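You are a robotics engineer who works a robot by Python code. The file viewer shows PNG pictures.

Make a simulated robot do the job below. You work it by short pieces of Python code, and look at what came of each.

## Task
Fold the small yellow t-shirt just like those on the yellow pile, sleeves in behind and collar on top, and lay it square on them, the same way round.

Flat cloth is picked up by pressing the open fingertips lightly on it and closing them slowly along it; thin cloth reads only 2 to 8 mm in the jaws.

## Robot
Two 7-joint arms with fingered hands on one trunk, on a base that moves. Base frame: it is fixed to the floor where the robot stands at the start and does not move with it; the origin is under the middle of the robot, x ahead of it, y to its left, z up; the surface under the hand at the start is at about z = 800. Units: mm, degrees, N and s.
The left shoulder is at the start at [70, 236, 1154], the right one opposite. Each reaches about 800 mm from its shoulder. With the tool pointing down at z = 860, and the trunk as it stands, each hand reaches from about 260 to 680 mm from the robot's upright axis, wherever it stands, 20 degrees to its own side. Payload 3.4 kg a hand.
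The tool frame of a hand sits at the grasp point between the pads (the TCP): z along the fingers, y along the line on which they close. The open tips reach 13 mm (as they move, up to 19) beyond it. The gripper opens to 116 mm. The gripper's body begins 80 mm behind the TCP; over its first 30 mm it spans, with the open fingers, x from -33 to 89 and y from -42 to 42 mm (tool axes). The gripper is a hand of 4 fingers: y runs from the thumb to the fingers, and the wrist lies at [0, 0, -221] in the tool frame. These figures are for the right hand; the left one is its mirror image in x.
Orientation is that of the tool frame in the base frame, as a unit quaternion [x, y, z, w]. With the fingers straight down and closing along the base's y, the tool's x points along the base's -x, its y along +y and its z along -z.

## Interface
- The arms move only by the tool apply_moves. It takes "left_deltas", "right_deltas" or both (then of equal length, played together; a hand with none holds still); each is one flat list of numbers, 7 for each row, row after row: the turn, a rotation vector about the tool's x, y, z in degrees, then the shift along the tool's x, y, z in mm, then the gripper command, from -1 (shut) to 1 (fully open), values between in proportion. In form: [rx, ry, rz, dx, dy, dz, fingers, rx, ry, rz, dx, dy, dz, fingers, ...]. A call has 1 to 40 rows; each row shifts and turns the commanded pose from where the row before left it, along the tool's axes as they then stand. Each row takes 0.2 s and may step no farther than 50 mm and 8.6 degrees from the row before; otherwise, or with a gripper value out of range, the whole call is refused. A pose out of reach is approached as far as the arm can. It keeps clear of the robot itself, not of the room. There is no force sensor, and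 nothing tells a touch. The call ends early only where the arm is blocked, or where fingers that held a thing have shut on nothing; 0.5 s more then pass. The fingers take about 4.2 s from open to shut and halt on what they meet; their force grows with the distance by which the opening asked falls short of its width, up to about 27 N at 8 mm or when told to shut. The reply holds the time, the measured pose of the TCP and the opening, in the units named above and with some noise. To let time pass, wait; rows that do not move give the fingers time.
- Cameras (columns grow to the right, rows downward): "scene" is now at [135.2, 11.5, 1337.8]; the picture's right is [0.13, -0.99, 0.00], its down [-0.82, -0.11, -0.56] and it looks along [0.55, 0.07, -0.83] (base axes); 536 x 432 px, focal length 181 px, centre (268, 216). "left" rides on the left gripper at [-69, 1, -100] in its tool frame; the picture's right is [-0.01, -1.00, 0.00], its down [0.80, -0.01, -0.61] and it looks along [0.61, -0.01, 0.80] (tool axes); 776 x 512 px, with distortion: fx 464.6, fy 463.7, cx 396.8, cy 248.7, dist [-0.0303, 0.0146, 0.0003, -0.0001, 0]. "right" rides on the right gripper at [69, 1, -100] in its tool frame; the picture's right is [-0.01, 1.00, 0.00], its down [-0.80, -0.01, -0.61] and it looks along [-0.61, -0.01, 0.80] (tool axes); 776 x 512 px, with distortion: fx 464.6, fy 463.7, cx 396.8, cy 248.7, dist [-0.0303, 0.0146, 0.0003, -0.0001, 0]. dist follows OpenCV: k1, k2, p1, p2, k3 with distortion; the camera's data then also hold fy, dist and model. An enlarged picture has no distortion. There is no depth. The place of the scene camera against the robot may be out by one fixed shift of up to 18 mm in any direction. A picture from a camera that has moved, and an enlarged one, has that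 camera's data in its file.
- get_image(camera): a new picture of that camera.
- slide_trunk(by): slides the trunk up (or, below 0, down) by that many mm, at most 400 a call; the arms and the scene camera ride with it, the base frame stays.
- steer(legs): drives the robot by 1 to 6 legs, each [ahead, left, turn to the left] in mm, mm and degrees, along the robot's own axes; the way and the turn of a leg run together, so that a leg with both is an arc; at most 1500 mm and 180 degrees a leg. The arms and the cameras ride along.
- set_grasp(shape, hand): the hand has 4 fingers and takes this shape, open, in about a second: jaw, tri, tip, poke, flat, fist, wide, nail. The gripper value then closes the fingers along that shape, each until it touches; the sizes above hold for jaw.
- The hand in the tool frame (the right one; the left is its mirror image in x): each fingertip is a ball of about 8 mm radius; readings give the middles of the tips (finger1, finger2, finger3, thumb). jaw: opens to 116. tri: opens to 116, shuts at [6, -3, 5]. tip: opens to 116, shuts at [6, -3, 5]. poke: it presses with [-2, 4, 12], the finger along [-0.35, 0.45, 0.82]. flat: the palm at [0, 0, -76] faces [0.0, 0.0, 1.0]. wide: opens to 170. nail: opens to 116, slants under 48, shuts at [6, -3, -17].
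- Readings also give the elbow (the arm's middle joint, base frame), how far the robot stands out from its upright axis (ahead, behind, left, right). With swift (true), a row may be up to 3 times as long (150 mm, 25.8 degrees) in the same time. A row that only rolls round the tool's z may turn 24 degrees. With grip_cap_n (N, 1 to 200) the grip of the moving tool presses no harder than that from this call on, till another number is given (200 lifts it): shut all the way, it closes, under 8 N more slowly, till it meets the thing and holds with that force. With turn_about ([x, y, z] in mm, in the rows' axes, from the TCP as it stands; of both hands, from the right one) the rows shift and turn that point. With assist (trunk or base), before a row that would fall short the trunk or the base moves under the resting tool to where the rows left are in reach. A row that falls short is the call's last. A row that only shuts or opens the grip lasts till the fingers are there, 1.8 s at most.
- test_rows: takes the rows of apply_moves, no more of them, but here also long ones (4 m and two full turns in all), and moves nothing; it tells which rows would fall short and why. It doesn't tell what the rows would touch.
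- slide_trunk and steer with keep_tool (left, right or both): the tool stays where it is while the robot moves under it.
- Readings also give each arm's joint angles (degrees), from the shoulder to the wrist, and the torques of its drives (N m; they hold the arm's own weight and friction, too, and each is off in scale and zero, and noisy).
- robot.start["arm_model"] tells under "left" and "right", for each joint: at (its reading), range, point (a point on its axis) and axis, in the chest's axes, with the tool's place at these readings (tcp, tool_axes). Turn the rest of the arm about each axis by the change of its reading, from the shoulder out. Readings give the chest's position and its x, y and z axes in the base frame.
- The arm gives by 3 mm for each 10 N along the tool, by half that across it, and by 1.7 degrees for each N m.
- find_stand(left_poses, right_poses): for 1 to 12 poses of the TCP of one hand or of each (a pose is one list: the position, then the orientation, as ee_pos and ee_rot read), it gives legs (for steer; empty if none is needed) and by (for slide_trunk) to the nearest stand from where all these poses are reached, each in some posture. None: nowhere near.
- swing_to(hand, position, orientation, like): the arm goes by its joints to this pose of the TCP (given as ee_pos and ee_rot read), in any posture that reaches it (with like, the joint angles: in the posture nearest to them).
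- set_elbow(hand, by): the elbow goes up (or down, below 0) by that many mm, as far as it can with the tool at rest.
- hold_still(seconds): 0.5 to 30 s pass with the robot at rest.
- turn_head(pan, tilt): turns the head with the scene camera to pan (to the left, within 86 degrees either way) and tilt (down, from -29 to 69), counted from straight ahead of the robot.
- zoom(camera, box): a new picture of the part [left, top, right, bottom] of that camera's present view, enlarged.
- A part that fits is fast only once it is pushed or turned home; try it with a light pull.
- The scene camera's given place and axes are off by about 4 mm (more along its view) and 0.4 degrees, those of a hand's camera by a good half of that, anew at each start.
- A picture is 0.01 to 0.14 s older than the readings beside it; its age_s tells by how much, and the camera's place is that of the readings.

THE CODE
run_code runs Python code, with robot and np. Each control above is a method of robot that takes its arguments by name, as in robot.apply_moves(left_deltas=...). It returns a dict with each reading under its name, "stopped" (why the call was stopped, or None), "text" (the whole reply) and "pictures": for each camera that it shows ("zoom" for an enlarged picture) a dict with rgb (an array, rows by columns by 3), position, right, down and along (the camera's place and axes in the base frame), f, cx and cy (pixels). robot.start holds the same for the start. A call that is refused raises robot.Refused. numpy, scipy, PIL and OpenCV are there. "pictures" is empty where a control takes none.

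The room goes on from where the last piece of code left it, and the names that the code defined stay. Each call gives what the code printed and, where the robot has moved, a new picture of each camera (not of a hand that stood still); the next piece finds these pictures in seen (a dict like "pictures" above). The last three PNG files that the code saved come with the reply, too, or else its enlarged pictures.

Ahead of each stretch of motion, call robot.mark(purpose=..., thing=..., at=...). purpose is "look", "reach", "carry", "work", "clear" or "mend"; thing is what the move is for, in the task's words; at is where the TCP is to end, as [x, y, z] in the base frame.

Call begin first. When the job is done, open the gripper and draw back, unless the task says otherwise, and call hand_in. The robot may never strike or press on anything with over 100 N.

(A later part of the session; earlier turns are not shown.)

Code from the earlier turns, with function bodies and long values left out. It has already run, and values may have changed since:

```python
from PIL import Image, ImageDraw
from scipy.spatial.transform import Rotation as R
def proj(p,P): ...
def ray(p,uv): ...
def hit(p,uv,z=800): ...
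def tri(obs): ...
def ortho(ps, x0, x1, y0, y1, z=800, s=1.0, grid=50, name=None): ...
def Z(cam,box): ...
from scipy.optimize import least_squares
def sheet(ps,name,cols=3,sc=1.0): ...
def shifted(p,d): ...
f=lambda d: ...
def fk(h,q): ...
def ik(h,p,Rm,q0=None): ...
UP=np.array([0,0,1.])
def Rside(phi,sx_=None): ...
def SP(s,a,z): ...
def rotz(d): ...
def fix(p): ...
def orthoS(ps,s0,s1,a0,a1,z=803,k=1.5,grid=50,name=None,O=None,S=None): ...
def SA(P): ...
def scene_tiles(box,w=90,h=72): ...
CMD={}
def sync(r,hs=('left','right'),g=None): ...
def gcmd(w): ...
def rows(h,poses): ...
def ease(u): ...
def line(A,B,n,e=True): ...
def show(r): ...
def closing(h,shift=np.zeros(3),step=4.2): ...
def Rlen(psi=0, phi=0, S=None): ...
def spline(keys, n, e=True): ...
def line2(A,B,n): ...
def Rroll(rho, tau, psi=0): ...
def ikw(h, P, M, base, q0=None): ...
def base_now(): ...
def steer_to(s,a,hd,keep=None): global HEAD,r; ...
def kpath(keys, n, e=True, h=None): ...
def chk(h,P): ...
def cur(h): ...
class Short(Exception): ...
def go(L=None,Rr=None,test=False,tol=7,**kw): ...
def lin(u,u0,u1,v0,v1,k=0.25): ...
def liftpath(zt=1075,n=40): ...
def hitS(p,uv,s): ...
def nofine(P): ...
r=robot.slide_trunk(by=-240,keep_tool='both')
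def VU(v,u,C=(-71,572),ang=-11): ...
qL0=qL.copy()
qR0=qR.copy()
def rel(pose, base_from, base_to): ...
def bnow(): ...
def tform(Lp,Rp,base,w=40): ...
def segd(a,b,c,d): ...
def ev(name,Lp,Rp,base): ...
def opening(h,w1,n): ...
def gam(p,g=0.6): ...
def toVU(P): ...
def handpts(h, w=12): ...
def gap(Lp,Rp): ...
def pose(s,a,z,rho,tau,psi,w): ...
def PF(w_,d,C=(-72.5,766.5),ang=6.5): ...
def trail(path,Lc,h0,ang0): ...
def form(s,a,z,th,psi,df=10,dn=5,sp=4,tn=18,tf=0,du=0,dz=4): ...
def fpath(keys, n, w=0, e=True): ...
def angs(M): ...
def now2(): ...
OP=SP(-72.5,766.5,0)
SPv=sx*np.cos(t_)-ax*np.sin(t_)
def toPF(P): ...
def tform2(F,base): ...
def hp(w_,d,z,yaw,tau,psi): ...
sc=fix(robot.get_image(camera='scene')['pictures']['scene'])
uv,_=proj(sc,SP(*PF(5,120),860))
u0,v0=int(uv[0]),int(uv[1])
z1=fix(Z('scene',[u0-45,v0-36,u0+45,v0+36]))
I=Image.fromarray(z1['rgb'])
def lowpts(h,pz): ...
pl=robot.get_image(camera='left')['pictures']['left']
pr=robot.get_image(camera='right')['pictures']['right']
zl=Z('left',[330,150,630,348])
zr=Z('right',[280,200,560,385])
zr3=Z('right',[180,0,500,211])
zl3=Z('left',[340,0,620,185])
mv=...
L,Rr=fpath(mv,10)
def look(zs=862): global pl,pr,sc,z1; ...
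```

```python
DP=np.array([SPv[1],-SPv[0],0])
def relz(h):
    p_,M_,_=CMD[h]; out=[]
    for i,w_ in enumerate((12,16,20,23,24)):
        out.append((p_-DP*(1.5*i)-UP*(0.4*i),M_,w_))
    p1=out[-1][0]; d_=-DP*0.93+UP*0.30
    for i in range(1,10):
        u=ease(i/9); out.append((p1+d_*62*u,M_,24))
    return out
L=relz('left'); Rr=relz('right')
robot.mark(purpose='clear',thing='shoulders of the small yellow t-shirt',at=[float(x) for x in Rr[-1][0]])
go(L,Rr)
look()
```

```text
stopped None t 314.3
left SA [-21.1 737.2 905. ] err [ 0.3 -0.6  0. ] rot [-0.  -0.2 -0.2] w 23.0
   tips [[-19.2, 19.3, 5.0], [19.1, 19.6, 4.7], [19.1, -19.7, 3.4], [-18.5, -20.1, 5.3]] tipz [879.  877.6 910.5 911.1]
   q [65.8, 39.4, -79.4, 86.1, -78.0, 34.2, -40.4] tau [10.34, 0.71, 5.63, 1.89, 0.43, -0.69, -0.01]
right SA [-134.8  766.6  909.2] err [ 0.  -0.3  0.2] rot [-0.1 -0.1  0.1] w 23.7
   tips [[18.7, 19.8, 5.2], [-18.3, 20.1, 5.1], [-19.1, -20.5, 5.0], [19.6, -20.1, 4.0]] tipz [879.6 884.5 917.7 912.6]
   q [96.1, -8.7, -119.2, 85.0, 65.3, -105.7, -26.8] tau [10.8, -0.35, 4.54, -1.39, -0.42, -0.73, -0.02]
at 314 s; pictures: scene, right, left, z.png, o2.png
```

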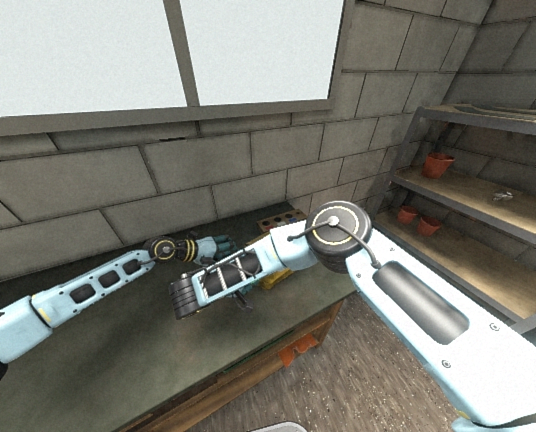

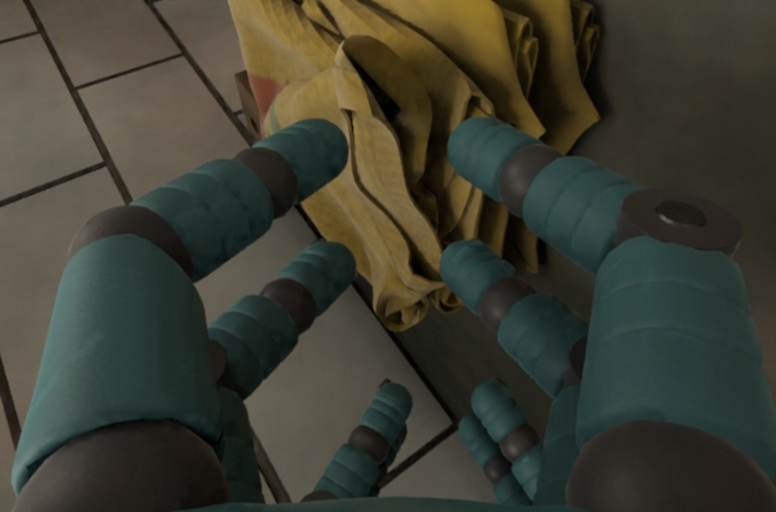

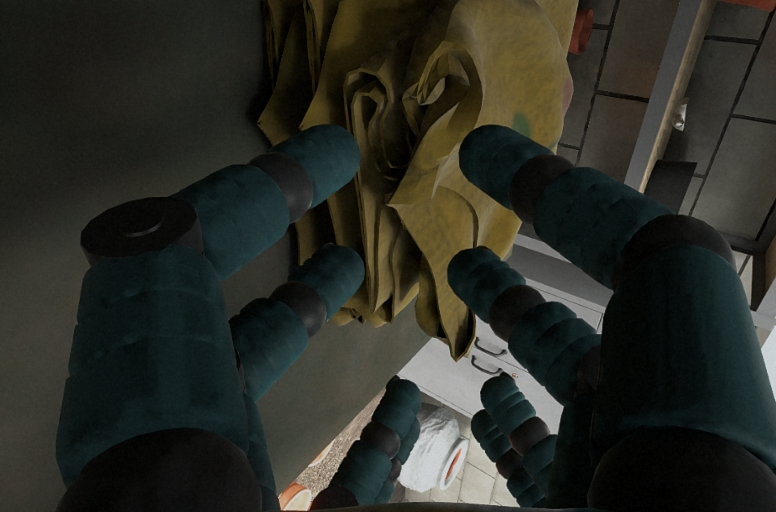

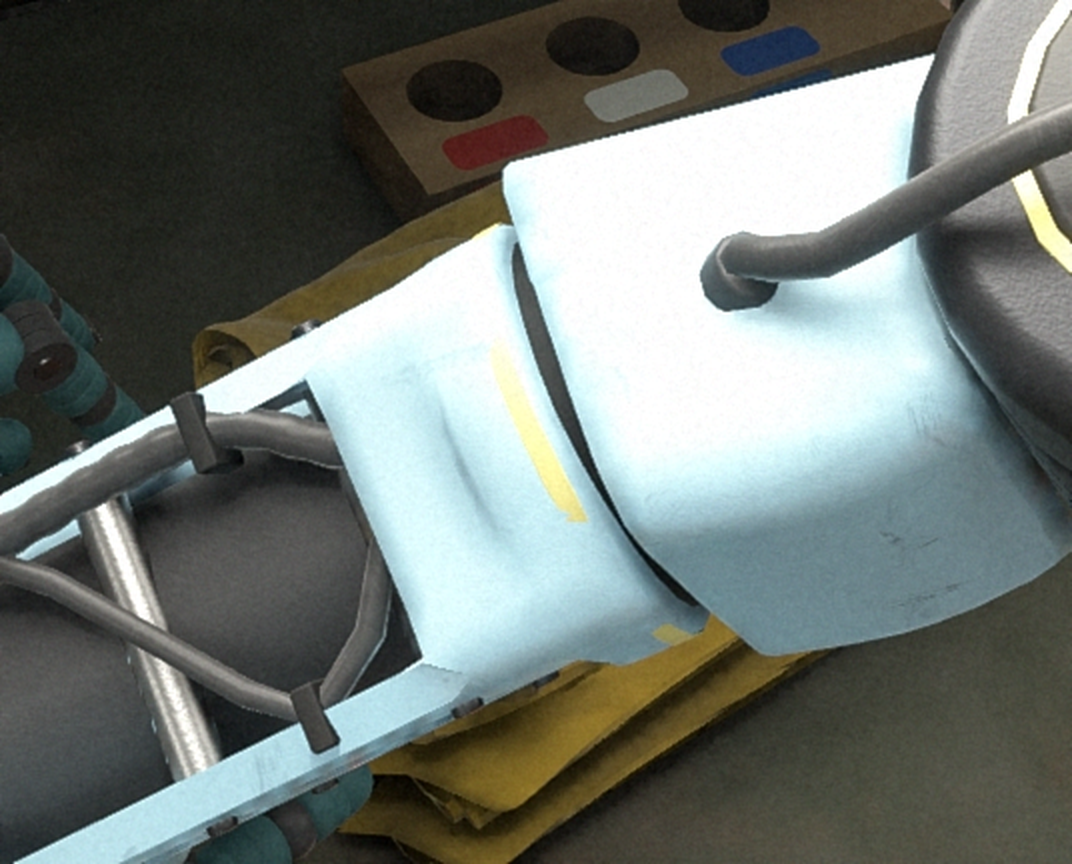

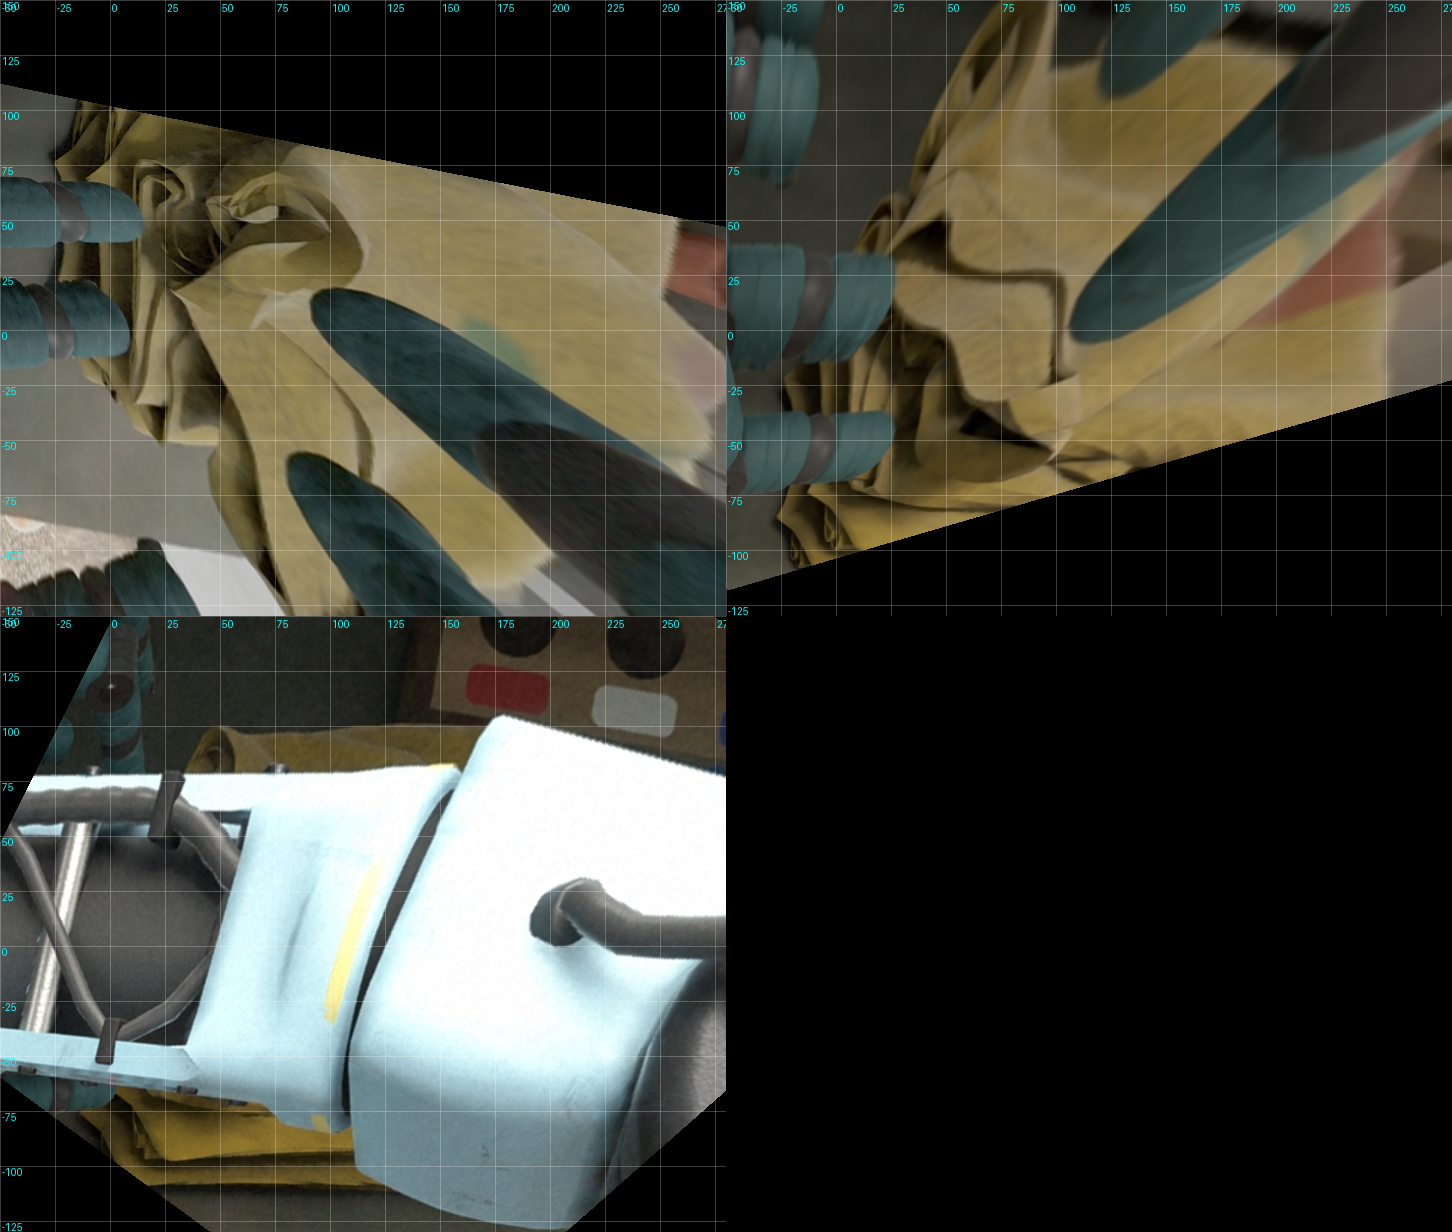

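```python
n2=now2()
Lk=[(0,*n2[0],24),(0.5,-25,690,935,-90,2,-44,30),(1,-35,650,955,-90,0,-32,36)]
Rk=[(0,*n2[1],24),(0.35,-185,775,940,-90,17,-42,28),(0.7,-245,850,952,-93,17,-20,33),(1,-265,925,950,-95,17,-5,36)]
L=kpath(Lk,18); Rr=kpath(Rk,18); chk('left',L); chk('right',Rr)
print(min(round(gap(a_,b_)) for a_,b_ in zip(L,Rr)))
robot.mark(purpose='clear',thing='small yellow t-shirt on the yellow pile',at=[float(x) for x in Rr[-1][0]])
go(L,Rr)
look()
```

```text
left 18 max turn 1.7 max step 7.5
right 18 max turn 5.2 max step 23.2
32
stopped None t 319.1
left SA [-35.2 649.8 955.1] err [-0.2 -0.2  0.1] rot [-0.1  0.1 -0.1] w 32.3
   tips [[-19.0, 26.2, 5.1], [19.0, 26.1, 5.8], [18.9, -26.2, 4.4], [-18.9, -25.8, 4.1]] tipz [928.9 928.4 957.2 957.2]
   q [82.2, 47.3, -83.2, 95.2, -81.8, 62.2, -25.9] tau [10.54, 0.35, 5.78, 0.39, 0.36, -0.54, -0.01]
right SA [-264.8  924.6  950.4] err [ 0.2 -0.4  0.4] rot [ 0.1 -0.2  0.2] w 34.4
   tips [[18.8, 26.3, 4.5], [-19.2, 25.4, 4.2], [-19.3, -24.4, 4.5], [19.0, -26.3, 5.1]] tipz [930.8 942.6 945.4 933.4]
   q [110.2, 71.9, -111.5, 134.1, 77.2, -74.6, -41.5] tau [7.3, -2.5, 5.5, -0.31, -0.13, -0.05, -0.01]
at 319 s; pictures: scene, right, left, z.png, o2.png
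```

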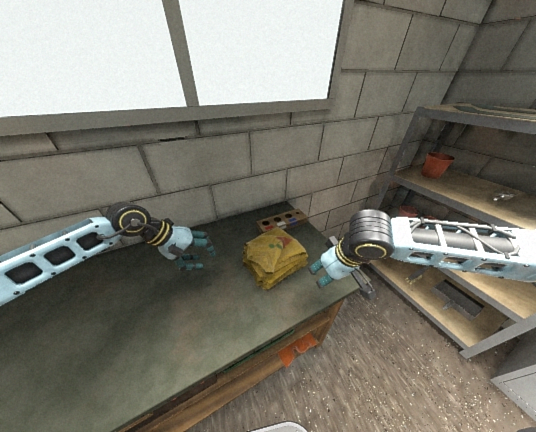

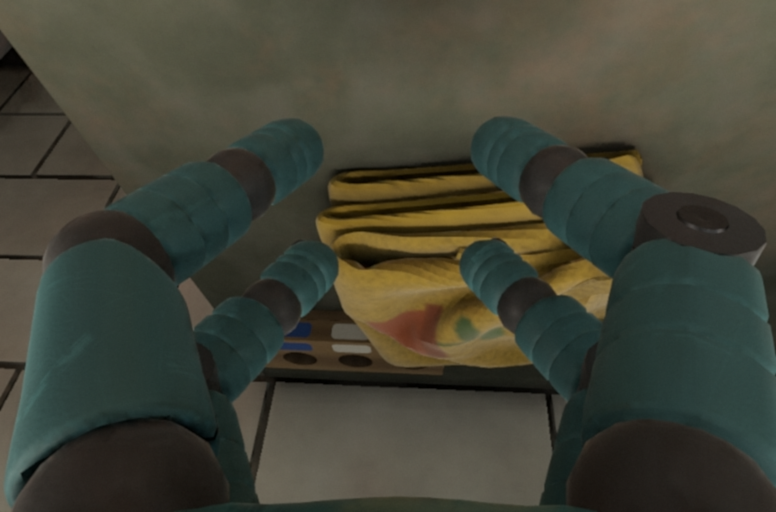

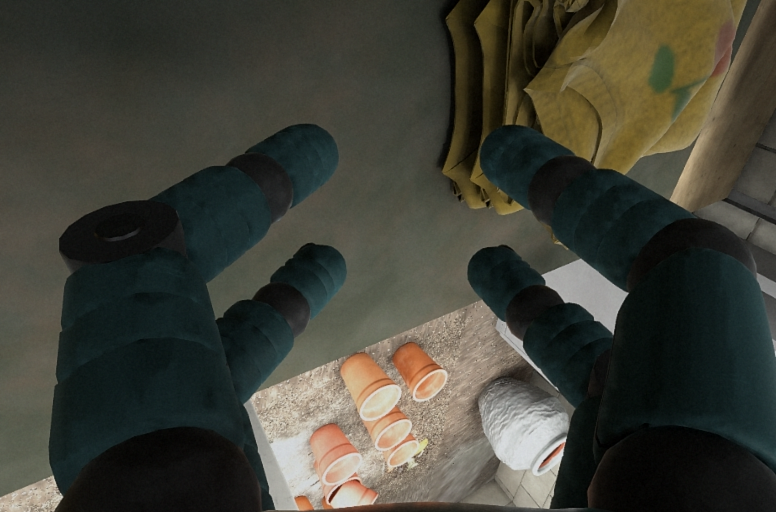

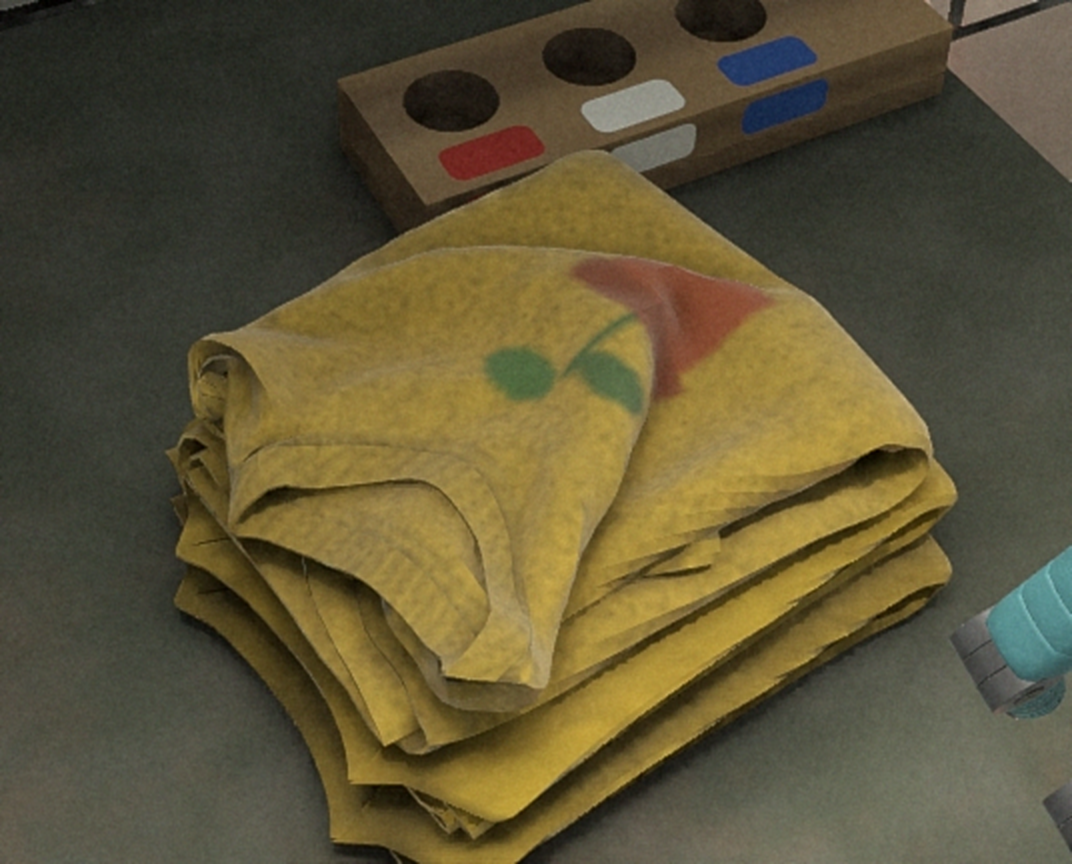

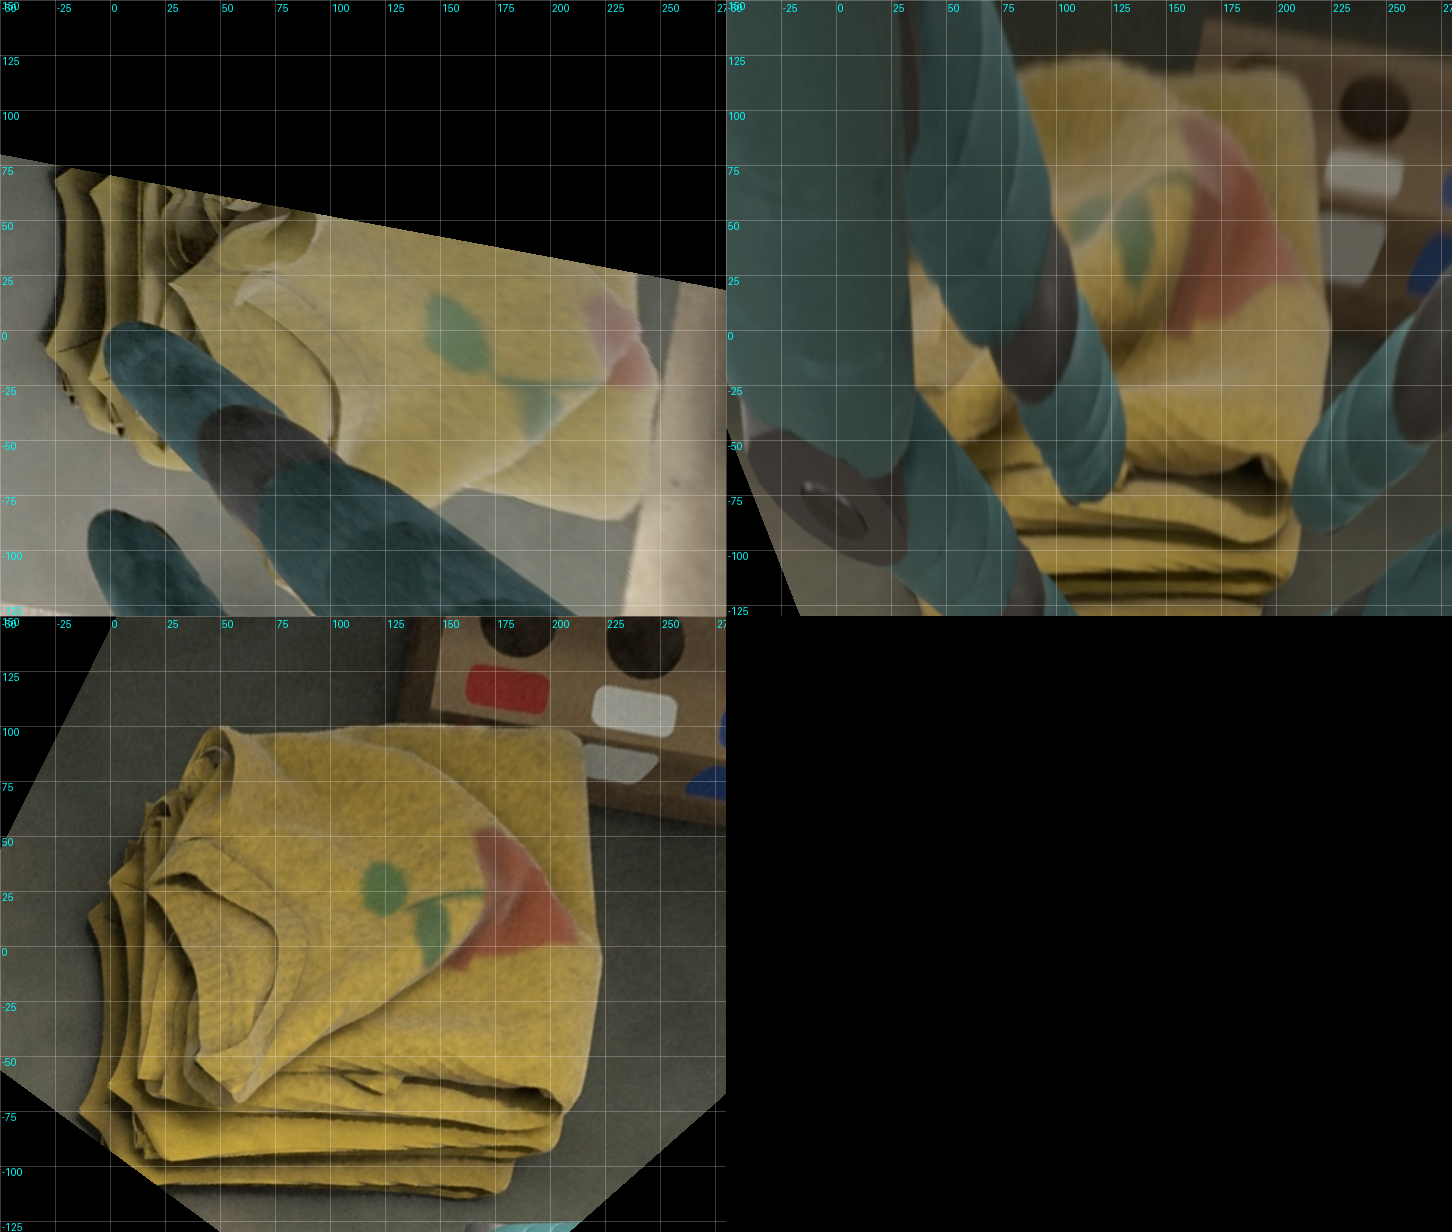

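```python
zl=Z('left',[430,0,776,228]); zr=Z('right',[290,140,660,384])
def gridimg(p,g=1.0,step=50,scale=1.4):
    q=gam(p,g) if g!=1 else p; I=Image.fromarray(q['rgb']); I=I.resize((int(I.width*scale),int(I.height*scale)),Image.LANCZOS); D=ImageDraw.Draw(I,'RGBA')
    for x in range(0,p['rgb'].shape[1],step): D.line([(x*scale,0),(x*scale,I.height)],fill=(255,255,255,50)); D.text((x*scale+2,2),str(x),fill=(0,255,255))
    for y in range(0,p['rgb'].shape[0],step): D.line([(0,y*scale),(I.width,y*scale)],fill=(255,255,255,50)); D.text((2,y*scale+2),str(y),fill=(0,255,255))
    return I
gridimg(zl,0.6).save('a.png'); gridimg(zr,0.8).save('b.png'); gridimg(z1,1,scale=2).save('c.png')
```

```text
at 319 s; pictures: a.png, b.png, c.png
```

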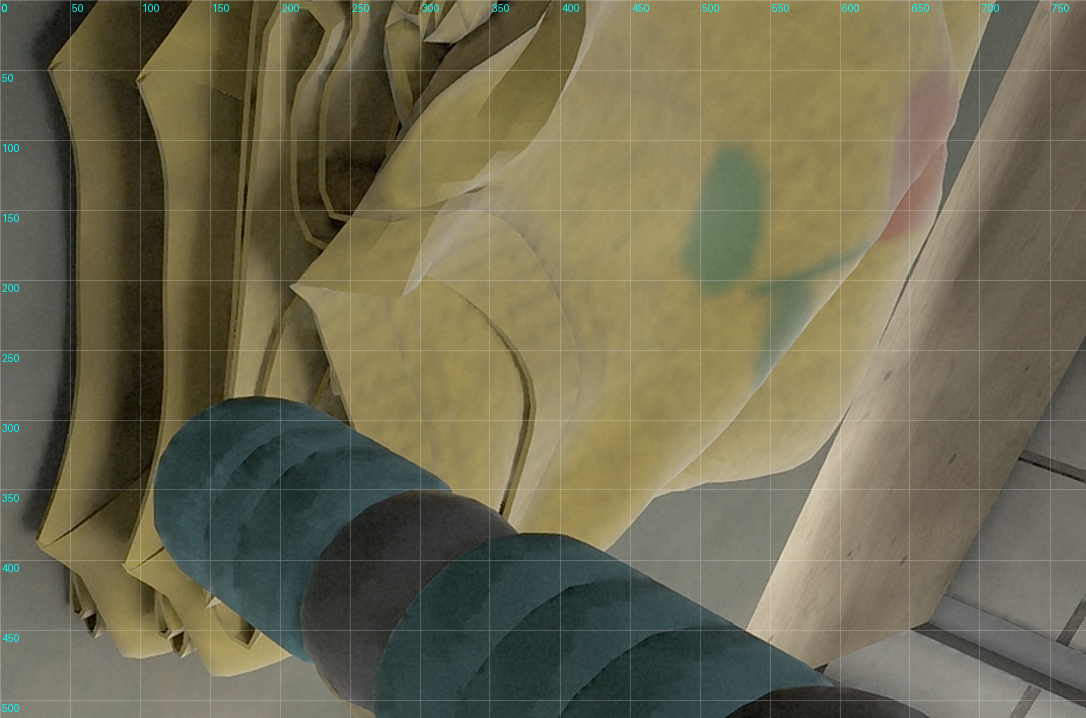

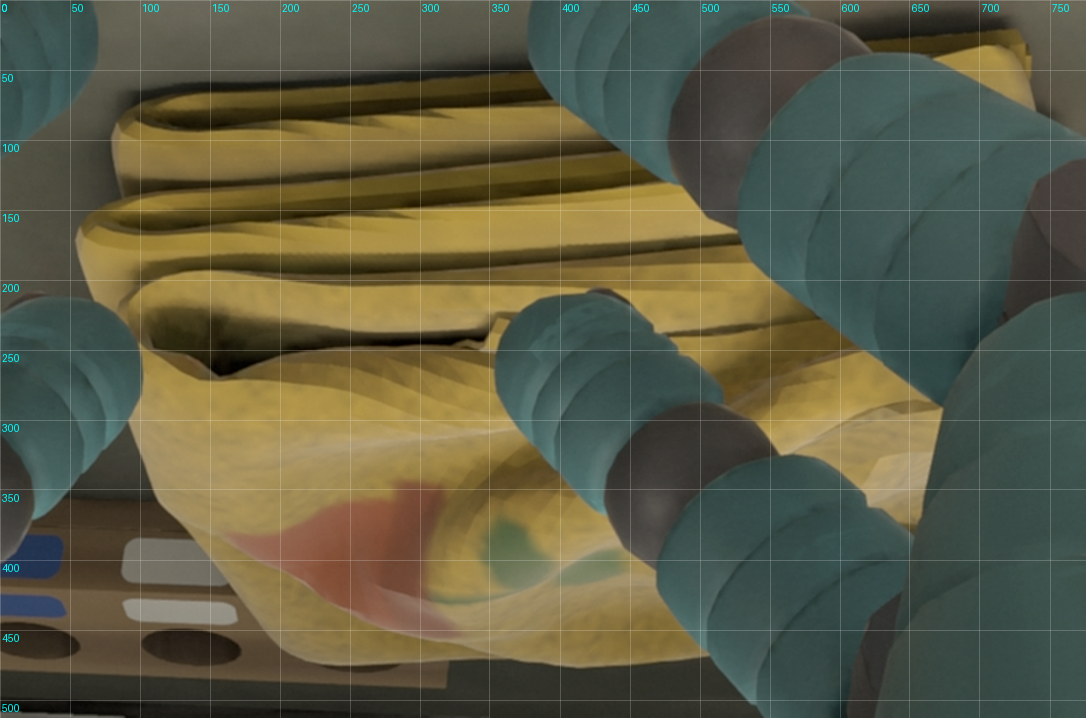

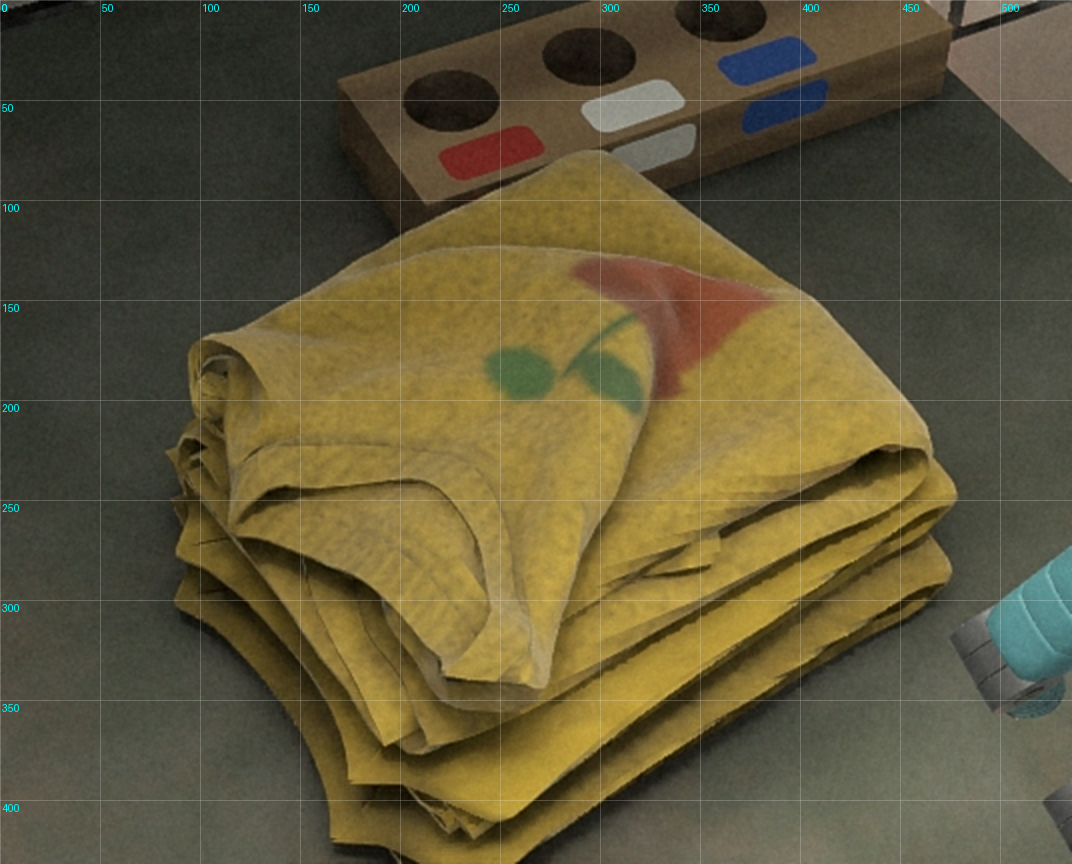

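```python
pts={'far collar pt':[(z1,(114,263)),(zl,(207,204))],
'pile far collar':[(z1,(88,277)),(zl,(97,58))],
'pile near collar':[(z1,(175,391)),(zl,(88,404))],
'low pile near collar':[(z1,(166,421)),(zl,(27,386))],
'leaf far':[(z1,(259,187)),(zl,(517,157)),(zr,(415,402))],
'leaf near':[(z1,(303,189)),(zr,(363,395))],
'stem base':[(z1,(281,188)),(zl,(545,206))],
'stem top':[(z1,(317,157)),(zl,(626,172)),(zr,(306,428))],
'pot rim far':[(z1,(286,136)),(zr,(330,455))],
'pot rim near':[(z1,(332,198)),(zr,(300,345))],
'pot tip':[(z1,(388,149)),(zr,(162,384))],
'neckline':[(z1,(224,244)),(zl,(377,268))],
'fold near':[(z1,(463,232)),(zr,(90,225))],
'fold near top':[(z1,(440,226)),(zr,(156,268))],
'pile fold near':[(z1,(477,250)),(zr,(56,163))],
'fold far':[(z1,(298,76)),(zr,(212,470))],
'cuff':[(z1,(356,283)),(zr,(353,226))]}
for k,v in pts.items():
    o=tri([(a_,np.array(b_,float)) for a_,b_ in v]); print(k,toPF(o[0]),[np.round(np.linalg.norm(x)) for x in o[1]])
for z_ in (870,885,900): print(z_,'near collar pt',toPF(hit(z1,(222,337),z_)),'near corner',toPF(hit(z1,(271,343),z_)),'far corner roll',toPF(hit(z1,(100,172),z_)))
```

```text
far collar pt [ 25.7  16.2 869.2] [np.float64(3.0), np.float64(9.0)]
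pile far collar [ 52.2  10.8 833.6] [np.float64(4.0), np.float64(11.0)]
pile near collar [-45.8  10.9 832.5] [np.float64(5.0), np.float64(9.0)]
low pile near collar [-46.9   3.4 811. ] [np.float64(6.0), np.float64(10.0)]
leaf far [ 13.8 116.5 879.8] [np.float64(4.0), np.float64(16.0), np.float64(7.0)]
leaf near [ -5.9 133.  882.9] [np.float64(1.0), np.float64(1.0)]
stem base [  0.7 121.2 889.9] [np.float64(5.0), np.float64(14.0)]
stem top [  3.3 153.1 892.2] [np.float64(3.0), np.float64(12.0), np.float64(6.0)]
pot rim far [ 31.6 148.8 888.6] [np.float64(0.0), np.float64(0.0)]
pot rim near [-10.7 153.5 865.6] [np.float64(1.0), np.float64(1.0)]
pot tip [ -7.8 202.5 877. ] [np.float64(0.0), np.float64(0.0)]
neckline [ -6.1  73.4 877. ] [np.float64(4.0), np.float64(10.0)]
fold near [-72.6 209.9 853.3] [np.float64(2.0), np.float64(4.0)]
fold near top [-70.3 188.5 870.2] [np.float64(0.0), np.float64(0.0)]
pile fold near [-75.9 223.7 829.5] [np.float64(2.0), np.float64(4.0)]
fold far [ 88.2 205.7 870.4] [np.float64(1.0), np.float64(2.0)]
cuff [-62.2 129.7 853.4] [np.float64(2.0), np.float64(4.0)]
870 near collar pt [-55.5  35.5 870. ] near corner [-74.6  55.  870. ] far corner roll [ 91.3  44.6 870. ]
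885 near collar pt [-64.1  29.5 885. ] near corner [-82.6  48.4 885. ] far corner roll [ 78.4  38.3 885. ]
900 near collar pt [-72.7  23.5 900. ] near corner [-90.7  41.8 900. ] far corner roll [ 65.5  32.  900. ]
at 319 s; pictures: none, as the robot has not moved
```

```python
def Rp(psi,yaw=0,tau=0): return rotz(6.5+yaw)@Rroll(0,tau,psi)
def tp(w_,d,z,psi,yaw=0,tau=0): return (*PF(w_,d),z,*angs0(Rp(psi,yaw,tau)))
def angs0(M):
    f=lambda x: R.from_matrix(Rroll(*x)@M.T).as_rotvec()
    return least_squares(f,[0,0,0]).x
def tips(pz):
    return [toPF(pz[0]+pz[1]@np.array([x,sg*(8+pz[2]/2),5]))-[0,0,8] for x in (19,-19) for sg in (1,-1)]
print(np.round(tips(pose(*tp(14,146,870,30),96))))
qL0[6]=-100; qR0[6]=-100
for b in ((-579,563,-19.7),(-566,640,-10),(-566,680,-8),(-566,700,-3)):
    ev('press',tp(5,35,880,-30),tp(14,146,870,30),(*b,1164)); ev('end',tp(5,15,880,-30),tp(4,180,870,30),(*b,1164))
print(r['text'])
```

```text
[[-42. 160. 848.]
 [ 70. 160. 848.]
 [-42. 127. 867.]
 [ 70. 127. 867.]]
press [-579.  563.  -20. 1164.] l e  0 q2 17 q4 75 q6 57 m40@2 | r e 78 q2 26 q4 58 q6 -87 m2@7 fore gap 323 Lfore-Rhand 293 y [ -50. -146.]
end [-579.  563.  -20. 1164.] l e  0 q2 22 q4 80 q6 58 m45@2 | r e 91 q2 30 q4 60 q6 -87 m2@7 fore gap 372 Lfore-Rhand 339 y [ -32. -181.]
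press [-566  640  -10 1164] l e  0 q2 18 q4 81 q6 57 m41@2 | r e 20 q2 34 q4 65 q6 -89 m2@7 fore gap 332 Lfore-Rhand 293 y [ -71. -175.]
end [-566  640  -10 1164] l e  0 q2 22 q4 86 q6 57 m45@2 | r e 32 q2 38 q4 68 q6 -90 m2@7 fore gap 385 Lfore-Rhand 339 y [ -52. -210.]
press [-566  680   -8 1164] l e  0 q2 23 q4 86 q6 55 m46@2 | r e  1 q2 33 q4 65 q6 -88 m2@7 fore gap 332 Lfore-Rhand 293 y [ -50. -155.]
end [-566  680   -8 1164] l e  0 q2 27 q4 89 q6 55 m50@2 | r e 12 q2 37 q4 68 q6 -89 m2@7 fore gap 386 Lfore-Rhand 339 y [ -30. -190.]
press [-566  700   -3 1164] l e  0 q2 18 q4 82 q6 53 m41@2 | r e  0 q2 44 q4 74 q6 -77 m6@7 fore gap 332 Lfore-Rhand 293 y [ -74. -182.]
end [-566  700   -3 1164] l e  0 q2 22 q4 86 q6 53 m45@2 | r e  0 q2 48 q4 73 q6 -79 m2@7 fore gap 386 Lfore-Rhand 339 y [ -55. -217.]
clock: 319.1
left_ee_pos: [709.6, -346.1, 955.1]
left_ee_rot: [-0.162, 0.948, -0.271, 0.045]
left_grip_width: 32.3
left_shape: jaw
left_fingertips: [[-19.0, 26.2, 5.1], [19.0, 26.1, 5.8], [18.9, -26.2, 4.4], [-18.9, -25.8, 4.1]]
left_joint angles: [82.2, 47.3, -83.2, 95.2, -81.8, 62.2, -25.9]
left_joint torques: [10.54, 0.35, 5.78, 0.39, 0.36, -0.54, -0.01]
left_elbow: [444.0, -29.0, 1139.0]
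right_ee_pos: [584.2, -681.5, 950.4]
right_ee_rot: [-0.128, 0.979, -0.011, 0.155]
right_grip_width: 34.4
right_shape: jaw
right_fingertips: [[18.8, 26.3, 4.5], [-19.2, 25.4, 4.2], [-19.3, -24.4, 4.5], [19.0, -26.3, 5.1]]
right_joint angles: [110.2, 71.9, -111.5, 134.1, 77.2, -74.6, -41.5]
right_joint torques: [7.3, -2.5, 5.5, -0.31, -0.13, -0.05, -0.01]
right_elbow: [340.0, -934.0, 1192.0]
left joints allow a turn about the tool's z of: [140.0, -200.0]
right joints allow a turn about the tool's z of: [210.0, -130.0]
trunk travel left (down, up): [-671.0, 269.0]
robot x, y, heading: [167.6, -444.8, -0.3]
stands out: [620.0, 260.0, 490.0, 560.0]
chest position: [168.9, -445.3, 1163.9]
chest axes: [[1.0, -0.0072, -0.0026], [0.0072, 1.0, 0.0003], [0.0026, -0.0003, 1.0]]
head pan, tilt: [-10.1, 37.9]
at 319 s; pictures: none, as the robot has not moved
```

```python
def angs0(M,r0=0):
    f=lambda x: R.from_matrix(Rroll(*x)@M.T).as_rotvec()
    return least_squares(f,[r0,0,0]).x
def tp(w_,d,z,psi,yaw=0,tau=0):
    M=rotz(6.5)@Rroll(yaw,tau,psi); return (*PF(w_,d),z,*angs0(M,yaw))
print(np.round(tips(pose(*tp(14,146,870,30,-180),96))),np.round(tp(14,146,870,30,-180),1))
qL0[6]=-100; qR0[6]=20
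for b in ((-566,660,-8),(-566,700,-5),(-566,720,-3)):
    ev('press',tp(5,35,880,-30),tp(14,146,870,30,-180),(*b,1164)); ev('end',tp(5,15,880,-30),tp(4,180,870,30,-180),(*b,1164))
B2=(-566,690,-6)
for h in ('left','right'):
    O1=SP(*bnow()[:2],0); O2=SP(*B2[:2],0); print(h,SA(O2+rotz(B2[2]-bnow()[2])@(CMD[h][0]-O1)))
```

```text
[[ 70. 127. 867.]
 [-42. 127. 867.]
 [ 70. 160. 848.]
 [-42. 160. 848.]] [ -42.1  910.   870.  -174.4   -3.2   29.8]
press [-566  660   -8 1164] l e  0 q2 19 q4 82 q6 56 m42@2 | r e  0 q2 37 q4 62 q6 -81 m34@6 fore gap 332 Lfore-Rhand 293 y [ -69. -175.]
end [-566  660   -8 1164] l e  0 q2 23 q4 86 q6 56 m46@2 | r e  0 q2 40 q4 61 q6 -82 m33@6 fore gap 386 Lfore-Rhand 339 y [ -50. -210.]
press [-566  700   -5 1164] l e  0 q2 22 q4 85 q6 54 m45@2 | r e  0 q2 41 q4 71 q6 -77 m38@6 fore gap 332 Lfore-Rhand 293 y [ -57. -164.]
end [-566  700   -5 1164] l e  0 q2 26 q4 88 q6 53 m49@2 | r e  0 q2 45 q4 70 q6 -78 m37@6 fore gap 386 Lfore-Rhand 339 y [ -37. -199.]
press [-566  720   -3 1164] l e  0 q2 22 q4 85 q6 52 m45@2 | r e  0 q2 43 q4 75 q6 -75 m40@6 fore gap 332 Lfore-Rhand 293 y [ -54. -162.]
end [-566  720   -3 1164] l e  0 q2 26 q4 88 q6 52 m49@2 | r e  0 q2 47 q4 75 q6 -76 m39@6 fore gap 386 Lfore-Rhand 339 y [ -35. -197.]
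left [-16.6 645.7 955. ]
right [-175.1  967.3  950. ]
at 319 s; pictures: none, as the robot has not moved
```

```python
robot.mark(purpose='reach',thing='chest of the folded small yellow t-shirt, to smooth it',at=[float(x) for x in SP(*PF(14,146),870)])
steer_to(*B2)
n2=now2(); print(np.round(n2,1))
k1=tp(14,143,915,30,-180); k2=tp(14,146,870.5,30,-180)
Rr=kpath([(0,*n2[1],36),(0.36,-95,935,950,-135,6,15,70),(0.7,*k1,96),(1,*k2,96)],30); chk('right',Rr)
go(None,Rr)
look()
```

```text
base [-565.9  690.4    0. ] -5.970839572071215
stopped None t 321.0
left SA [-17.2 642.4 955. ] err [17.8 -7.6  0. ] rot [ -0.1  -7.3 -12. ] w 32.3
   tips [[-19.0, 26.2, 5.1], [19.0, 26.1, 5.8], [18.9, -26.2, 4.4], [-18.9, -25.8, 4.1]] tipz [928.8 928.3 957.1 957.1]
   q [82.1, 47.4, -83.2, 95.3, -81.8, 62.2, -25.9] tau [10.42, 0.22, 5.68, 0.56, 0.33, -0.61, 0.01]
right SA [-173.2  964.6  950.2] err [91.8 39.6  0.2] rot [ -4.1  -1.  -13.2] w 34.4
   tips [[18.8, 26.3, 4.5], [-19.2, 25.4, 4.2], [-19.3, -24.4, 4.5], [19.0, -26.3, 5.1]] tipz [930.7 942.4 945.2 933.2]
   q [110.1, 71.8, -111.6, 134.2, 77.1, -74.6, -41.4] tau [6.98, -2.58, 5.39, -0.18, -0.22, -0.06, -0.01]
[[ -17.2  642.4  955.   -77.9    7.3  -31.1]
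 [-173.2  964.6  950.2  -80.5   17.8   -0.6]]
right 30 max turn 7.3 max step 10.9
stopped None t 327.4
left SA [-17.1 642.1 955. ] err [ 0.1 -0.3  0. ] rot [0. 0. 0.] w 32.3
   tips [[-19.0, 26.2, 5.1], [19.0, 26.1, 5.8], [18.9, -26.2, 4.4], [-18.9, -25.8, 4.1]] tipz [928.8 928.3 957.1 957.1]
   q [82.4, 47.5, -83.1, 95.5, -81.7, 62.4, -25.7] tau [10.09, -0.78, 5.56, 0.32, 0.31, -0.61, 0.02]
right SA [-41.6 909.6 871.7] err [ 0.5 -0.3  1.2] rot [-0.1 -0.3 -0.2] w 96.2
   tips [[18.8, 56.3, 5.2], [-19.8, 55.7, 4.2], [-18.9, -56.3, 3.7], [19.5, -55.8, 3.8]] tipz [868.6 850.4 851.  869.9]
   q [87.8, 40.3, -104.7, 70.1, 124.7, -67.7, 6.7] tau [10.87, -0.54, 4.39, -0.83, -0.15, -0.11, -0.07]
at 328 s; pictures: scene, right, left, z.png, o2.png
```

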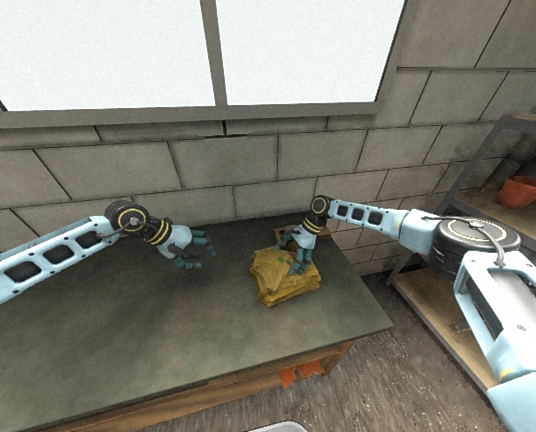

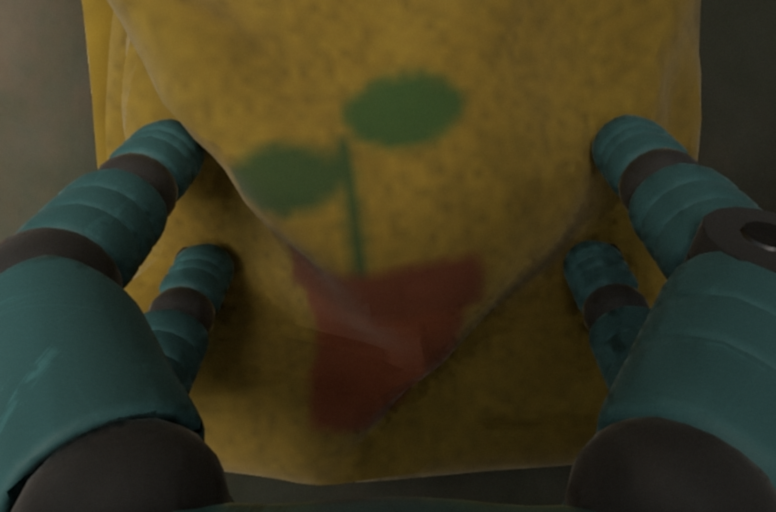

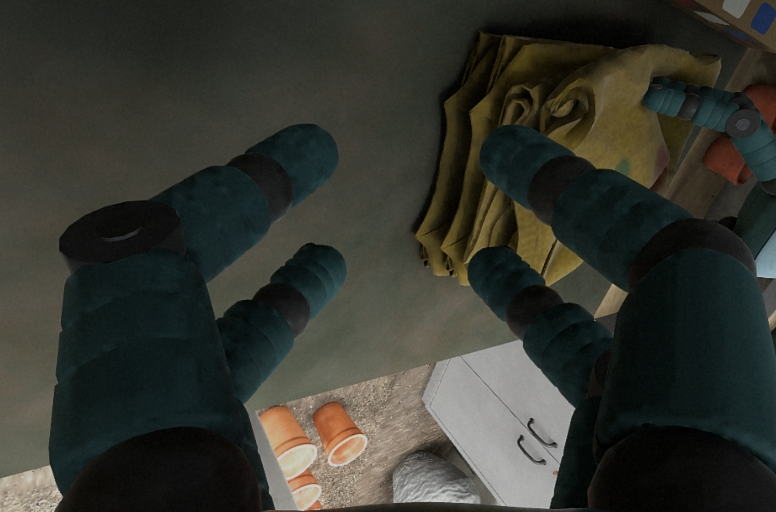

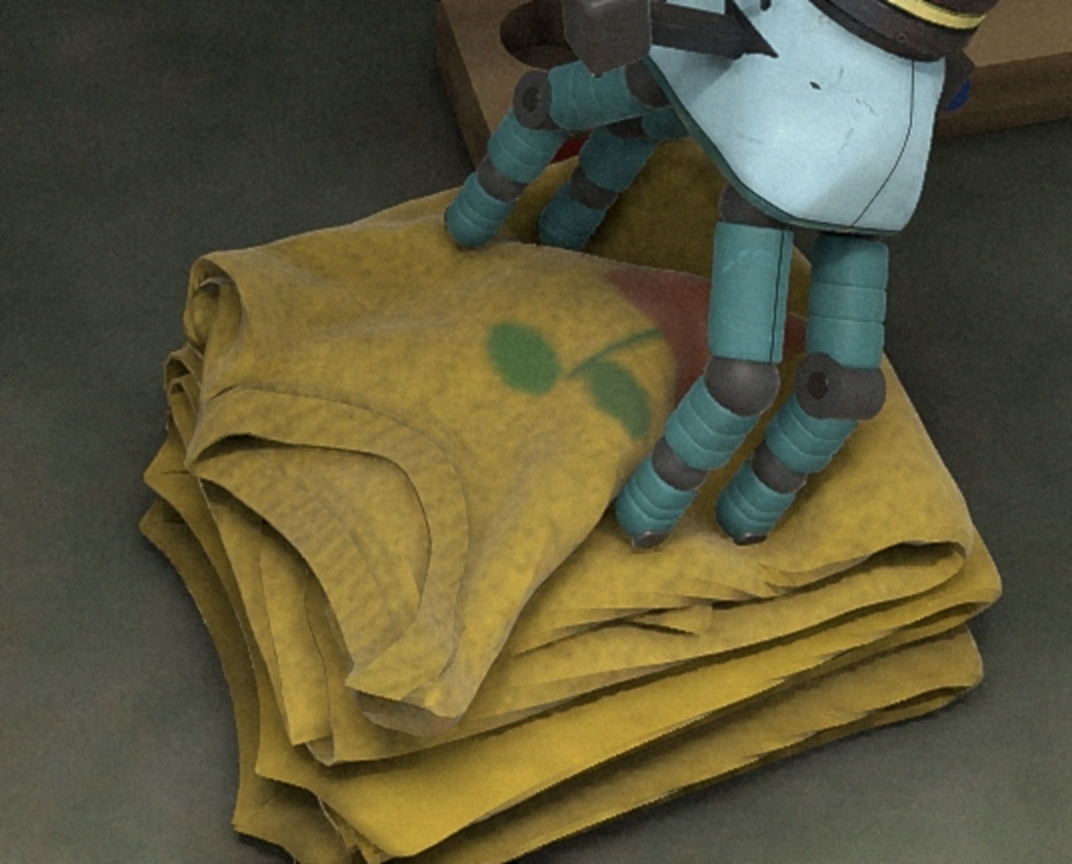

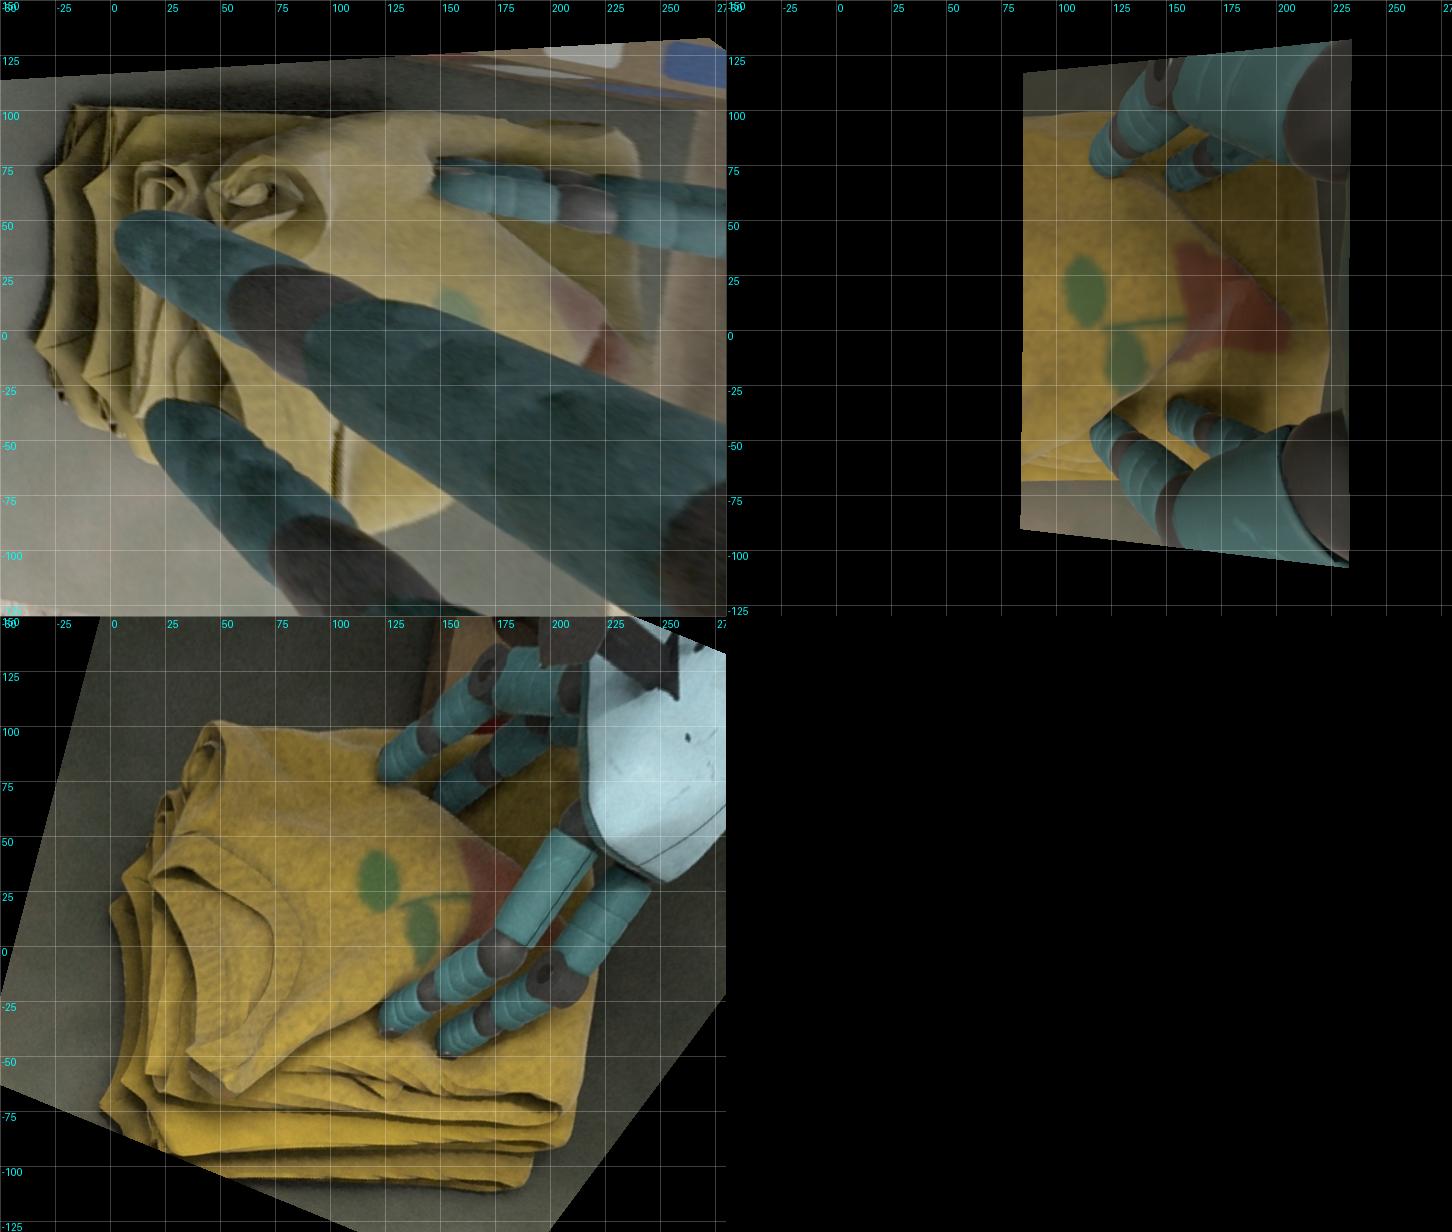

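```python
k3=pose(*tp(6,168,871,30,-180),112)
Rr=line(CMD['right'],k3,10)
robot.mark(purpose='work',thing='chest of the folded small yellow t-shirt, smoothed toward the fold',at=[float(x) for x in k3[0]])
go(None,Rr)
look()
```

```text
stopped None t 330.3
left SA [-16.9 642.4 954.9] err [ 0.3  0.  -0.1] rot [0. 0. 0.] w 32.3
   tips [[-19.0, 26.2, 5.1], [19.0, 26.1, 5.8], [18.9, -26.2, 4.4], [-18.9, -25.8, 4.1]] tipz [928.7 928.2 957.  957. ]
   q [82.4, 47.5, -83.1, 95.5, -81.7, 62.4, -25.7] tau [10.34, 0.04, 5.51, 0.66, 0.3, -0.61, 0.02]
right SA [-46.7 932.9 871.5] err [0.9 0.1 0.5] rot [-0.1 -0.3 -0.2] w 111.5
   tips [[18.7, 64.3, 5.5], [-19.3, 64.8, 4.0], [-19.1, -64.8, 3.5], [19.3, -64.1, 5.0]] tipz [868.2 850.6 850.8 868.6]
   q [87.4, 43.2, -104.0, 70.4, 124.4, -69.1, 4.6] tau [11.49, -0.38, 4.77, -1.19, 0.1, -0.19, -0.01]
at 330 s; pictures: scene, right, z.png, o2.png
```

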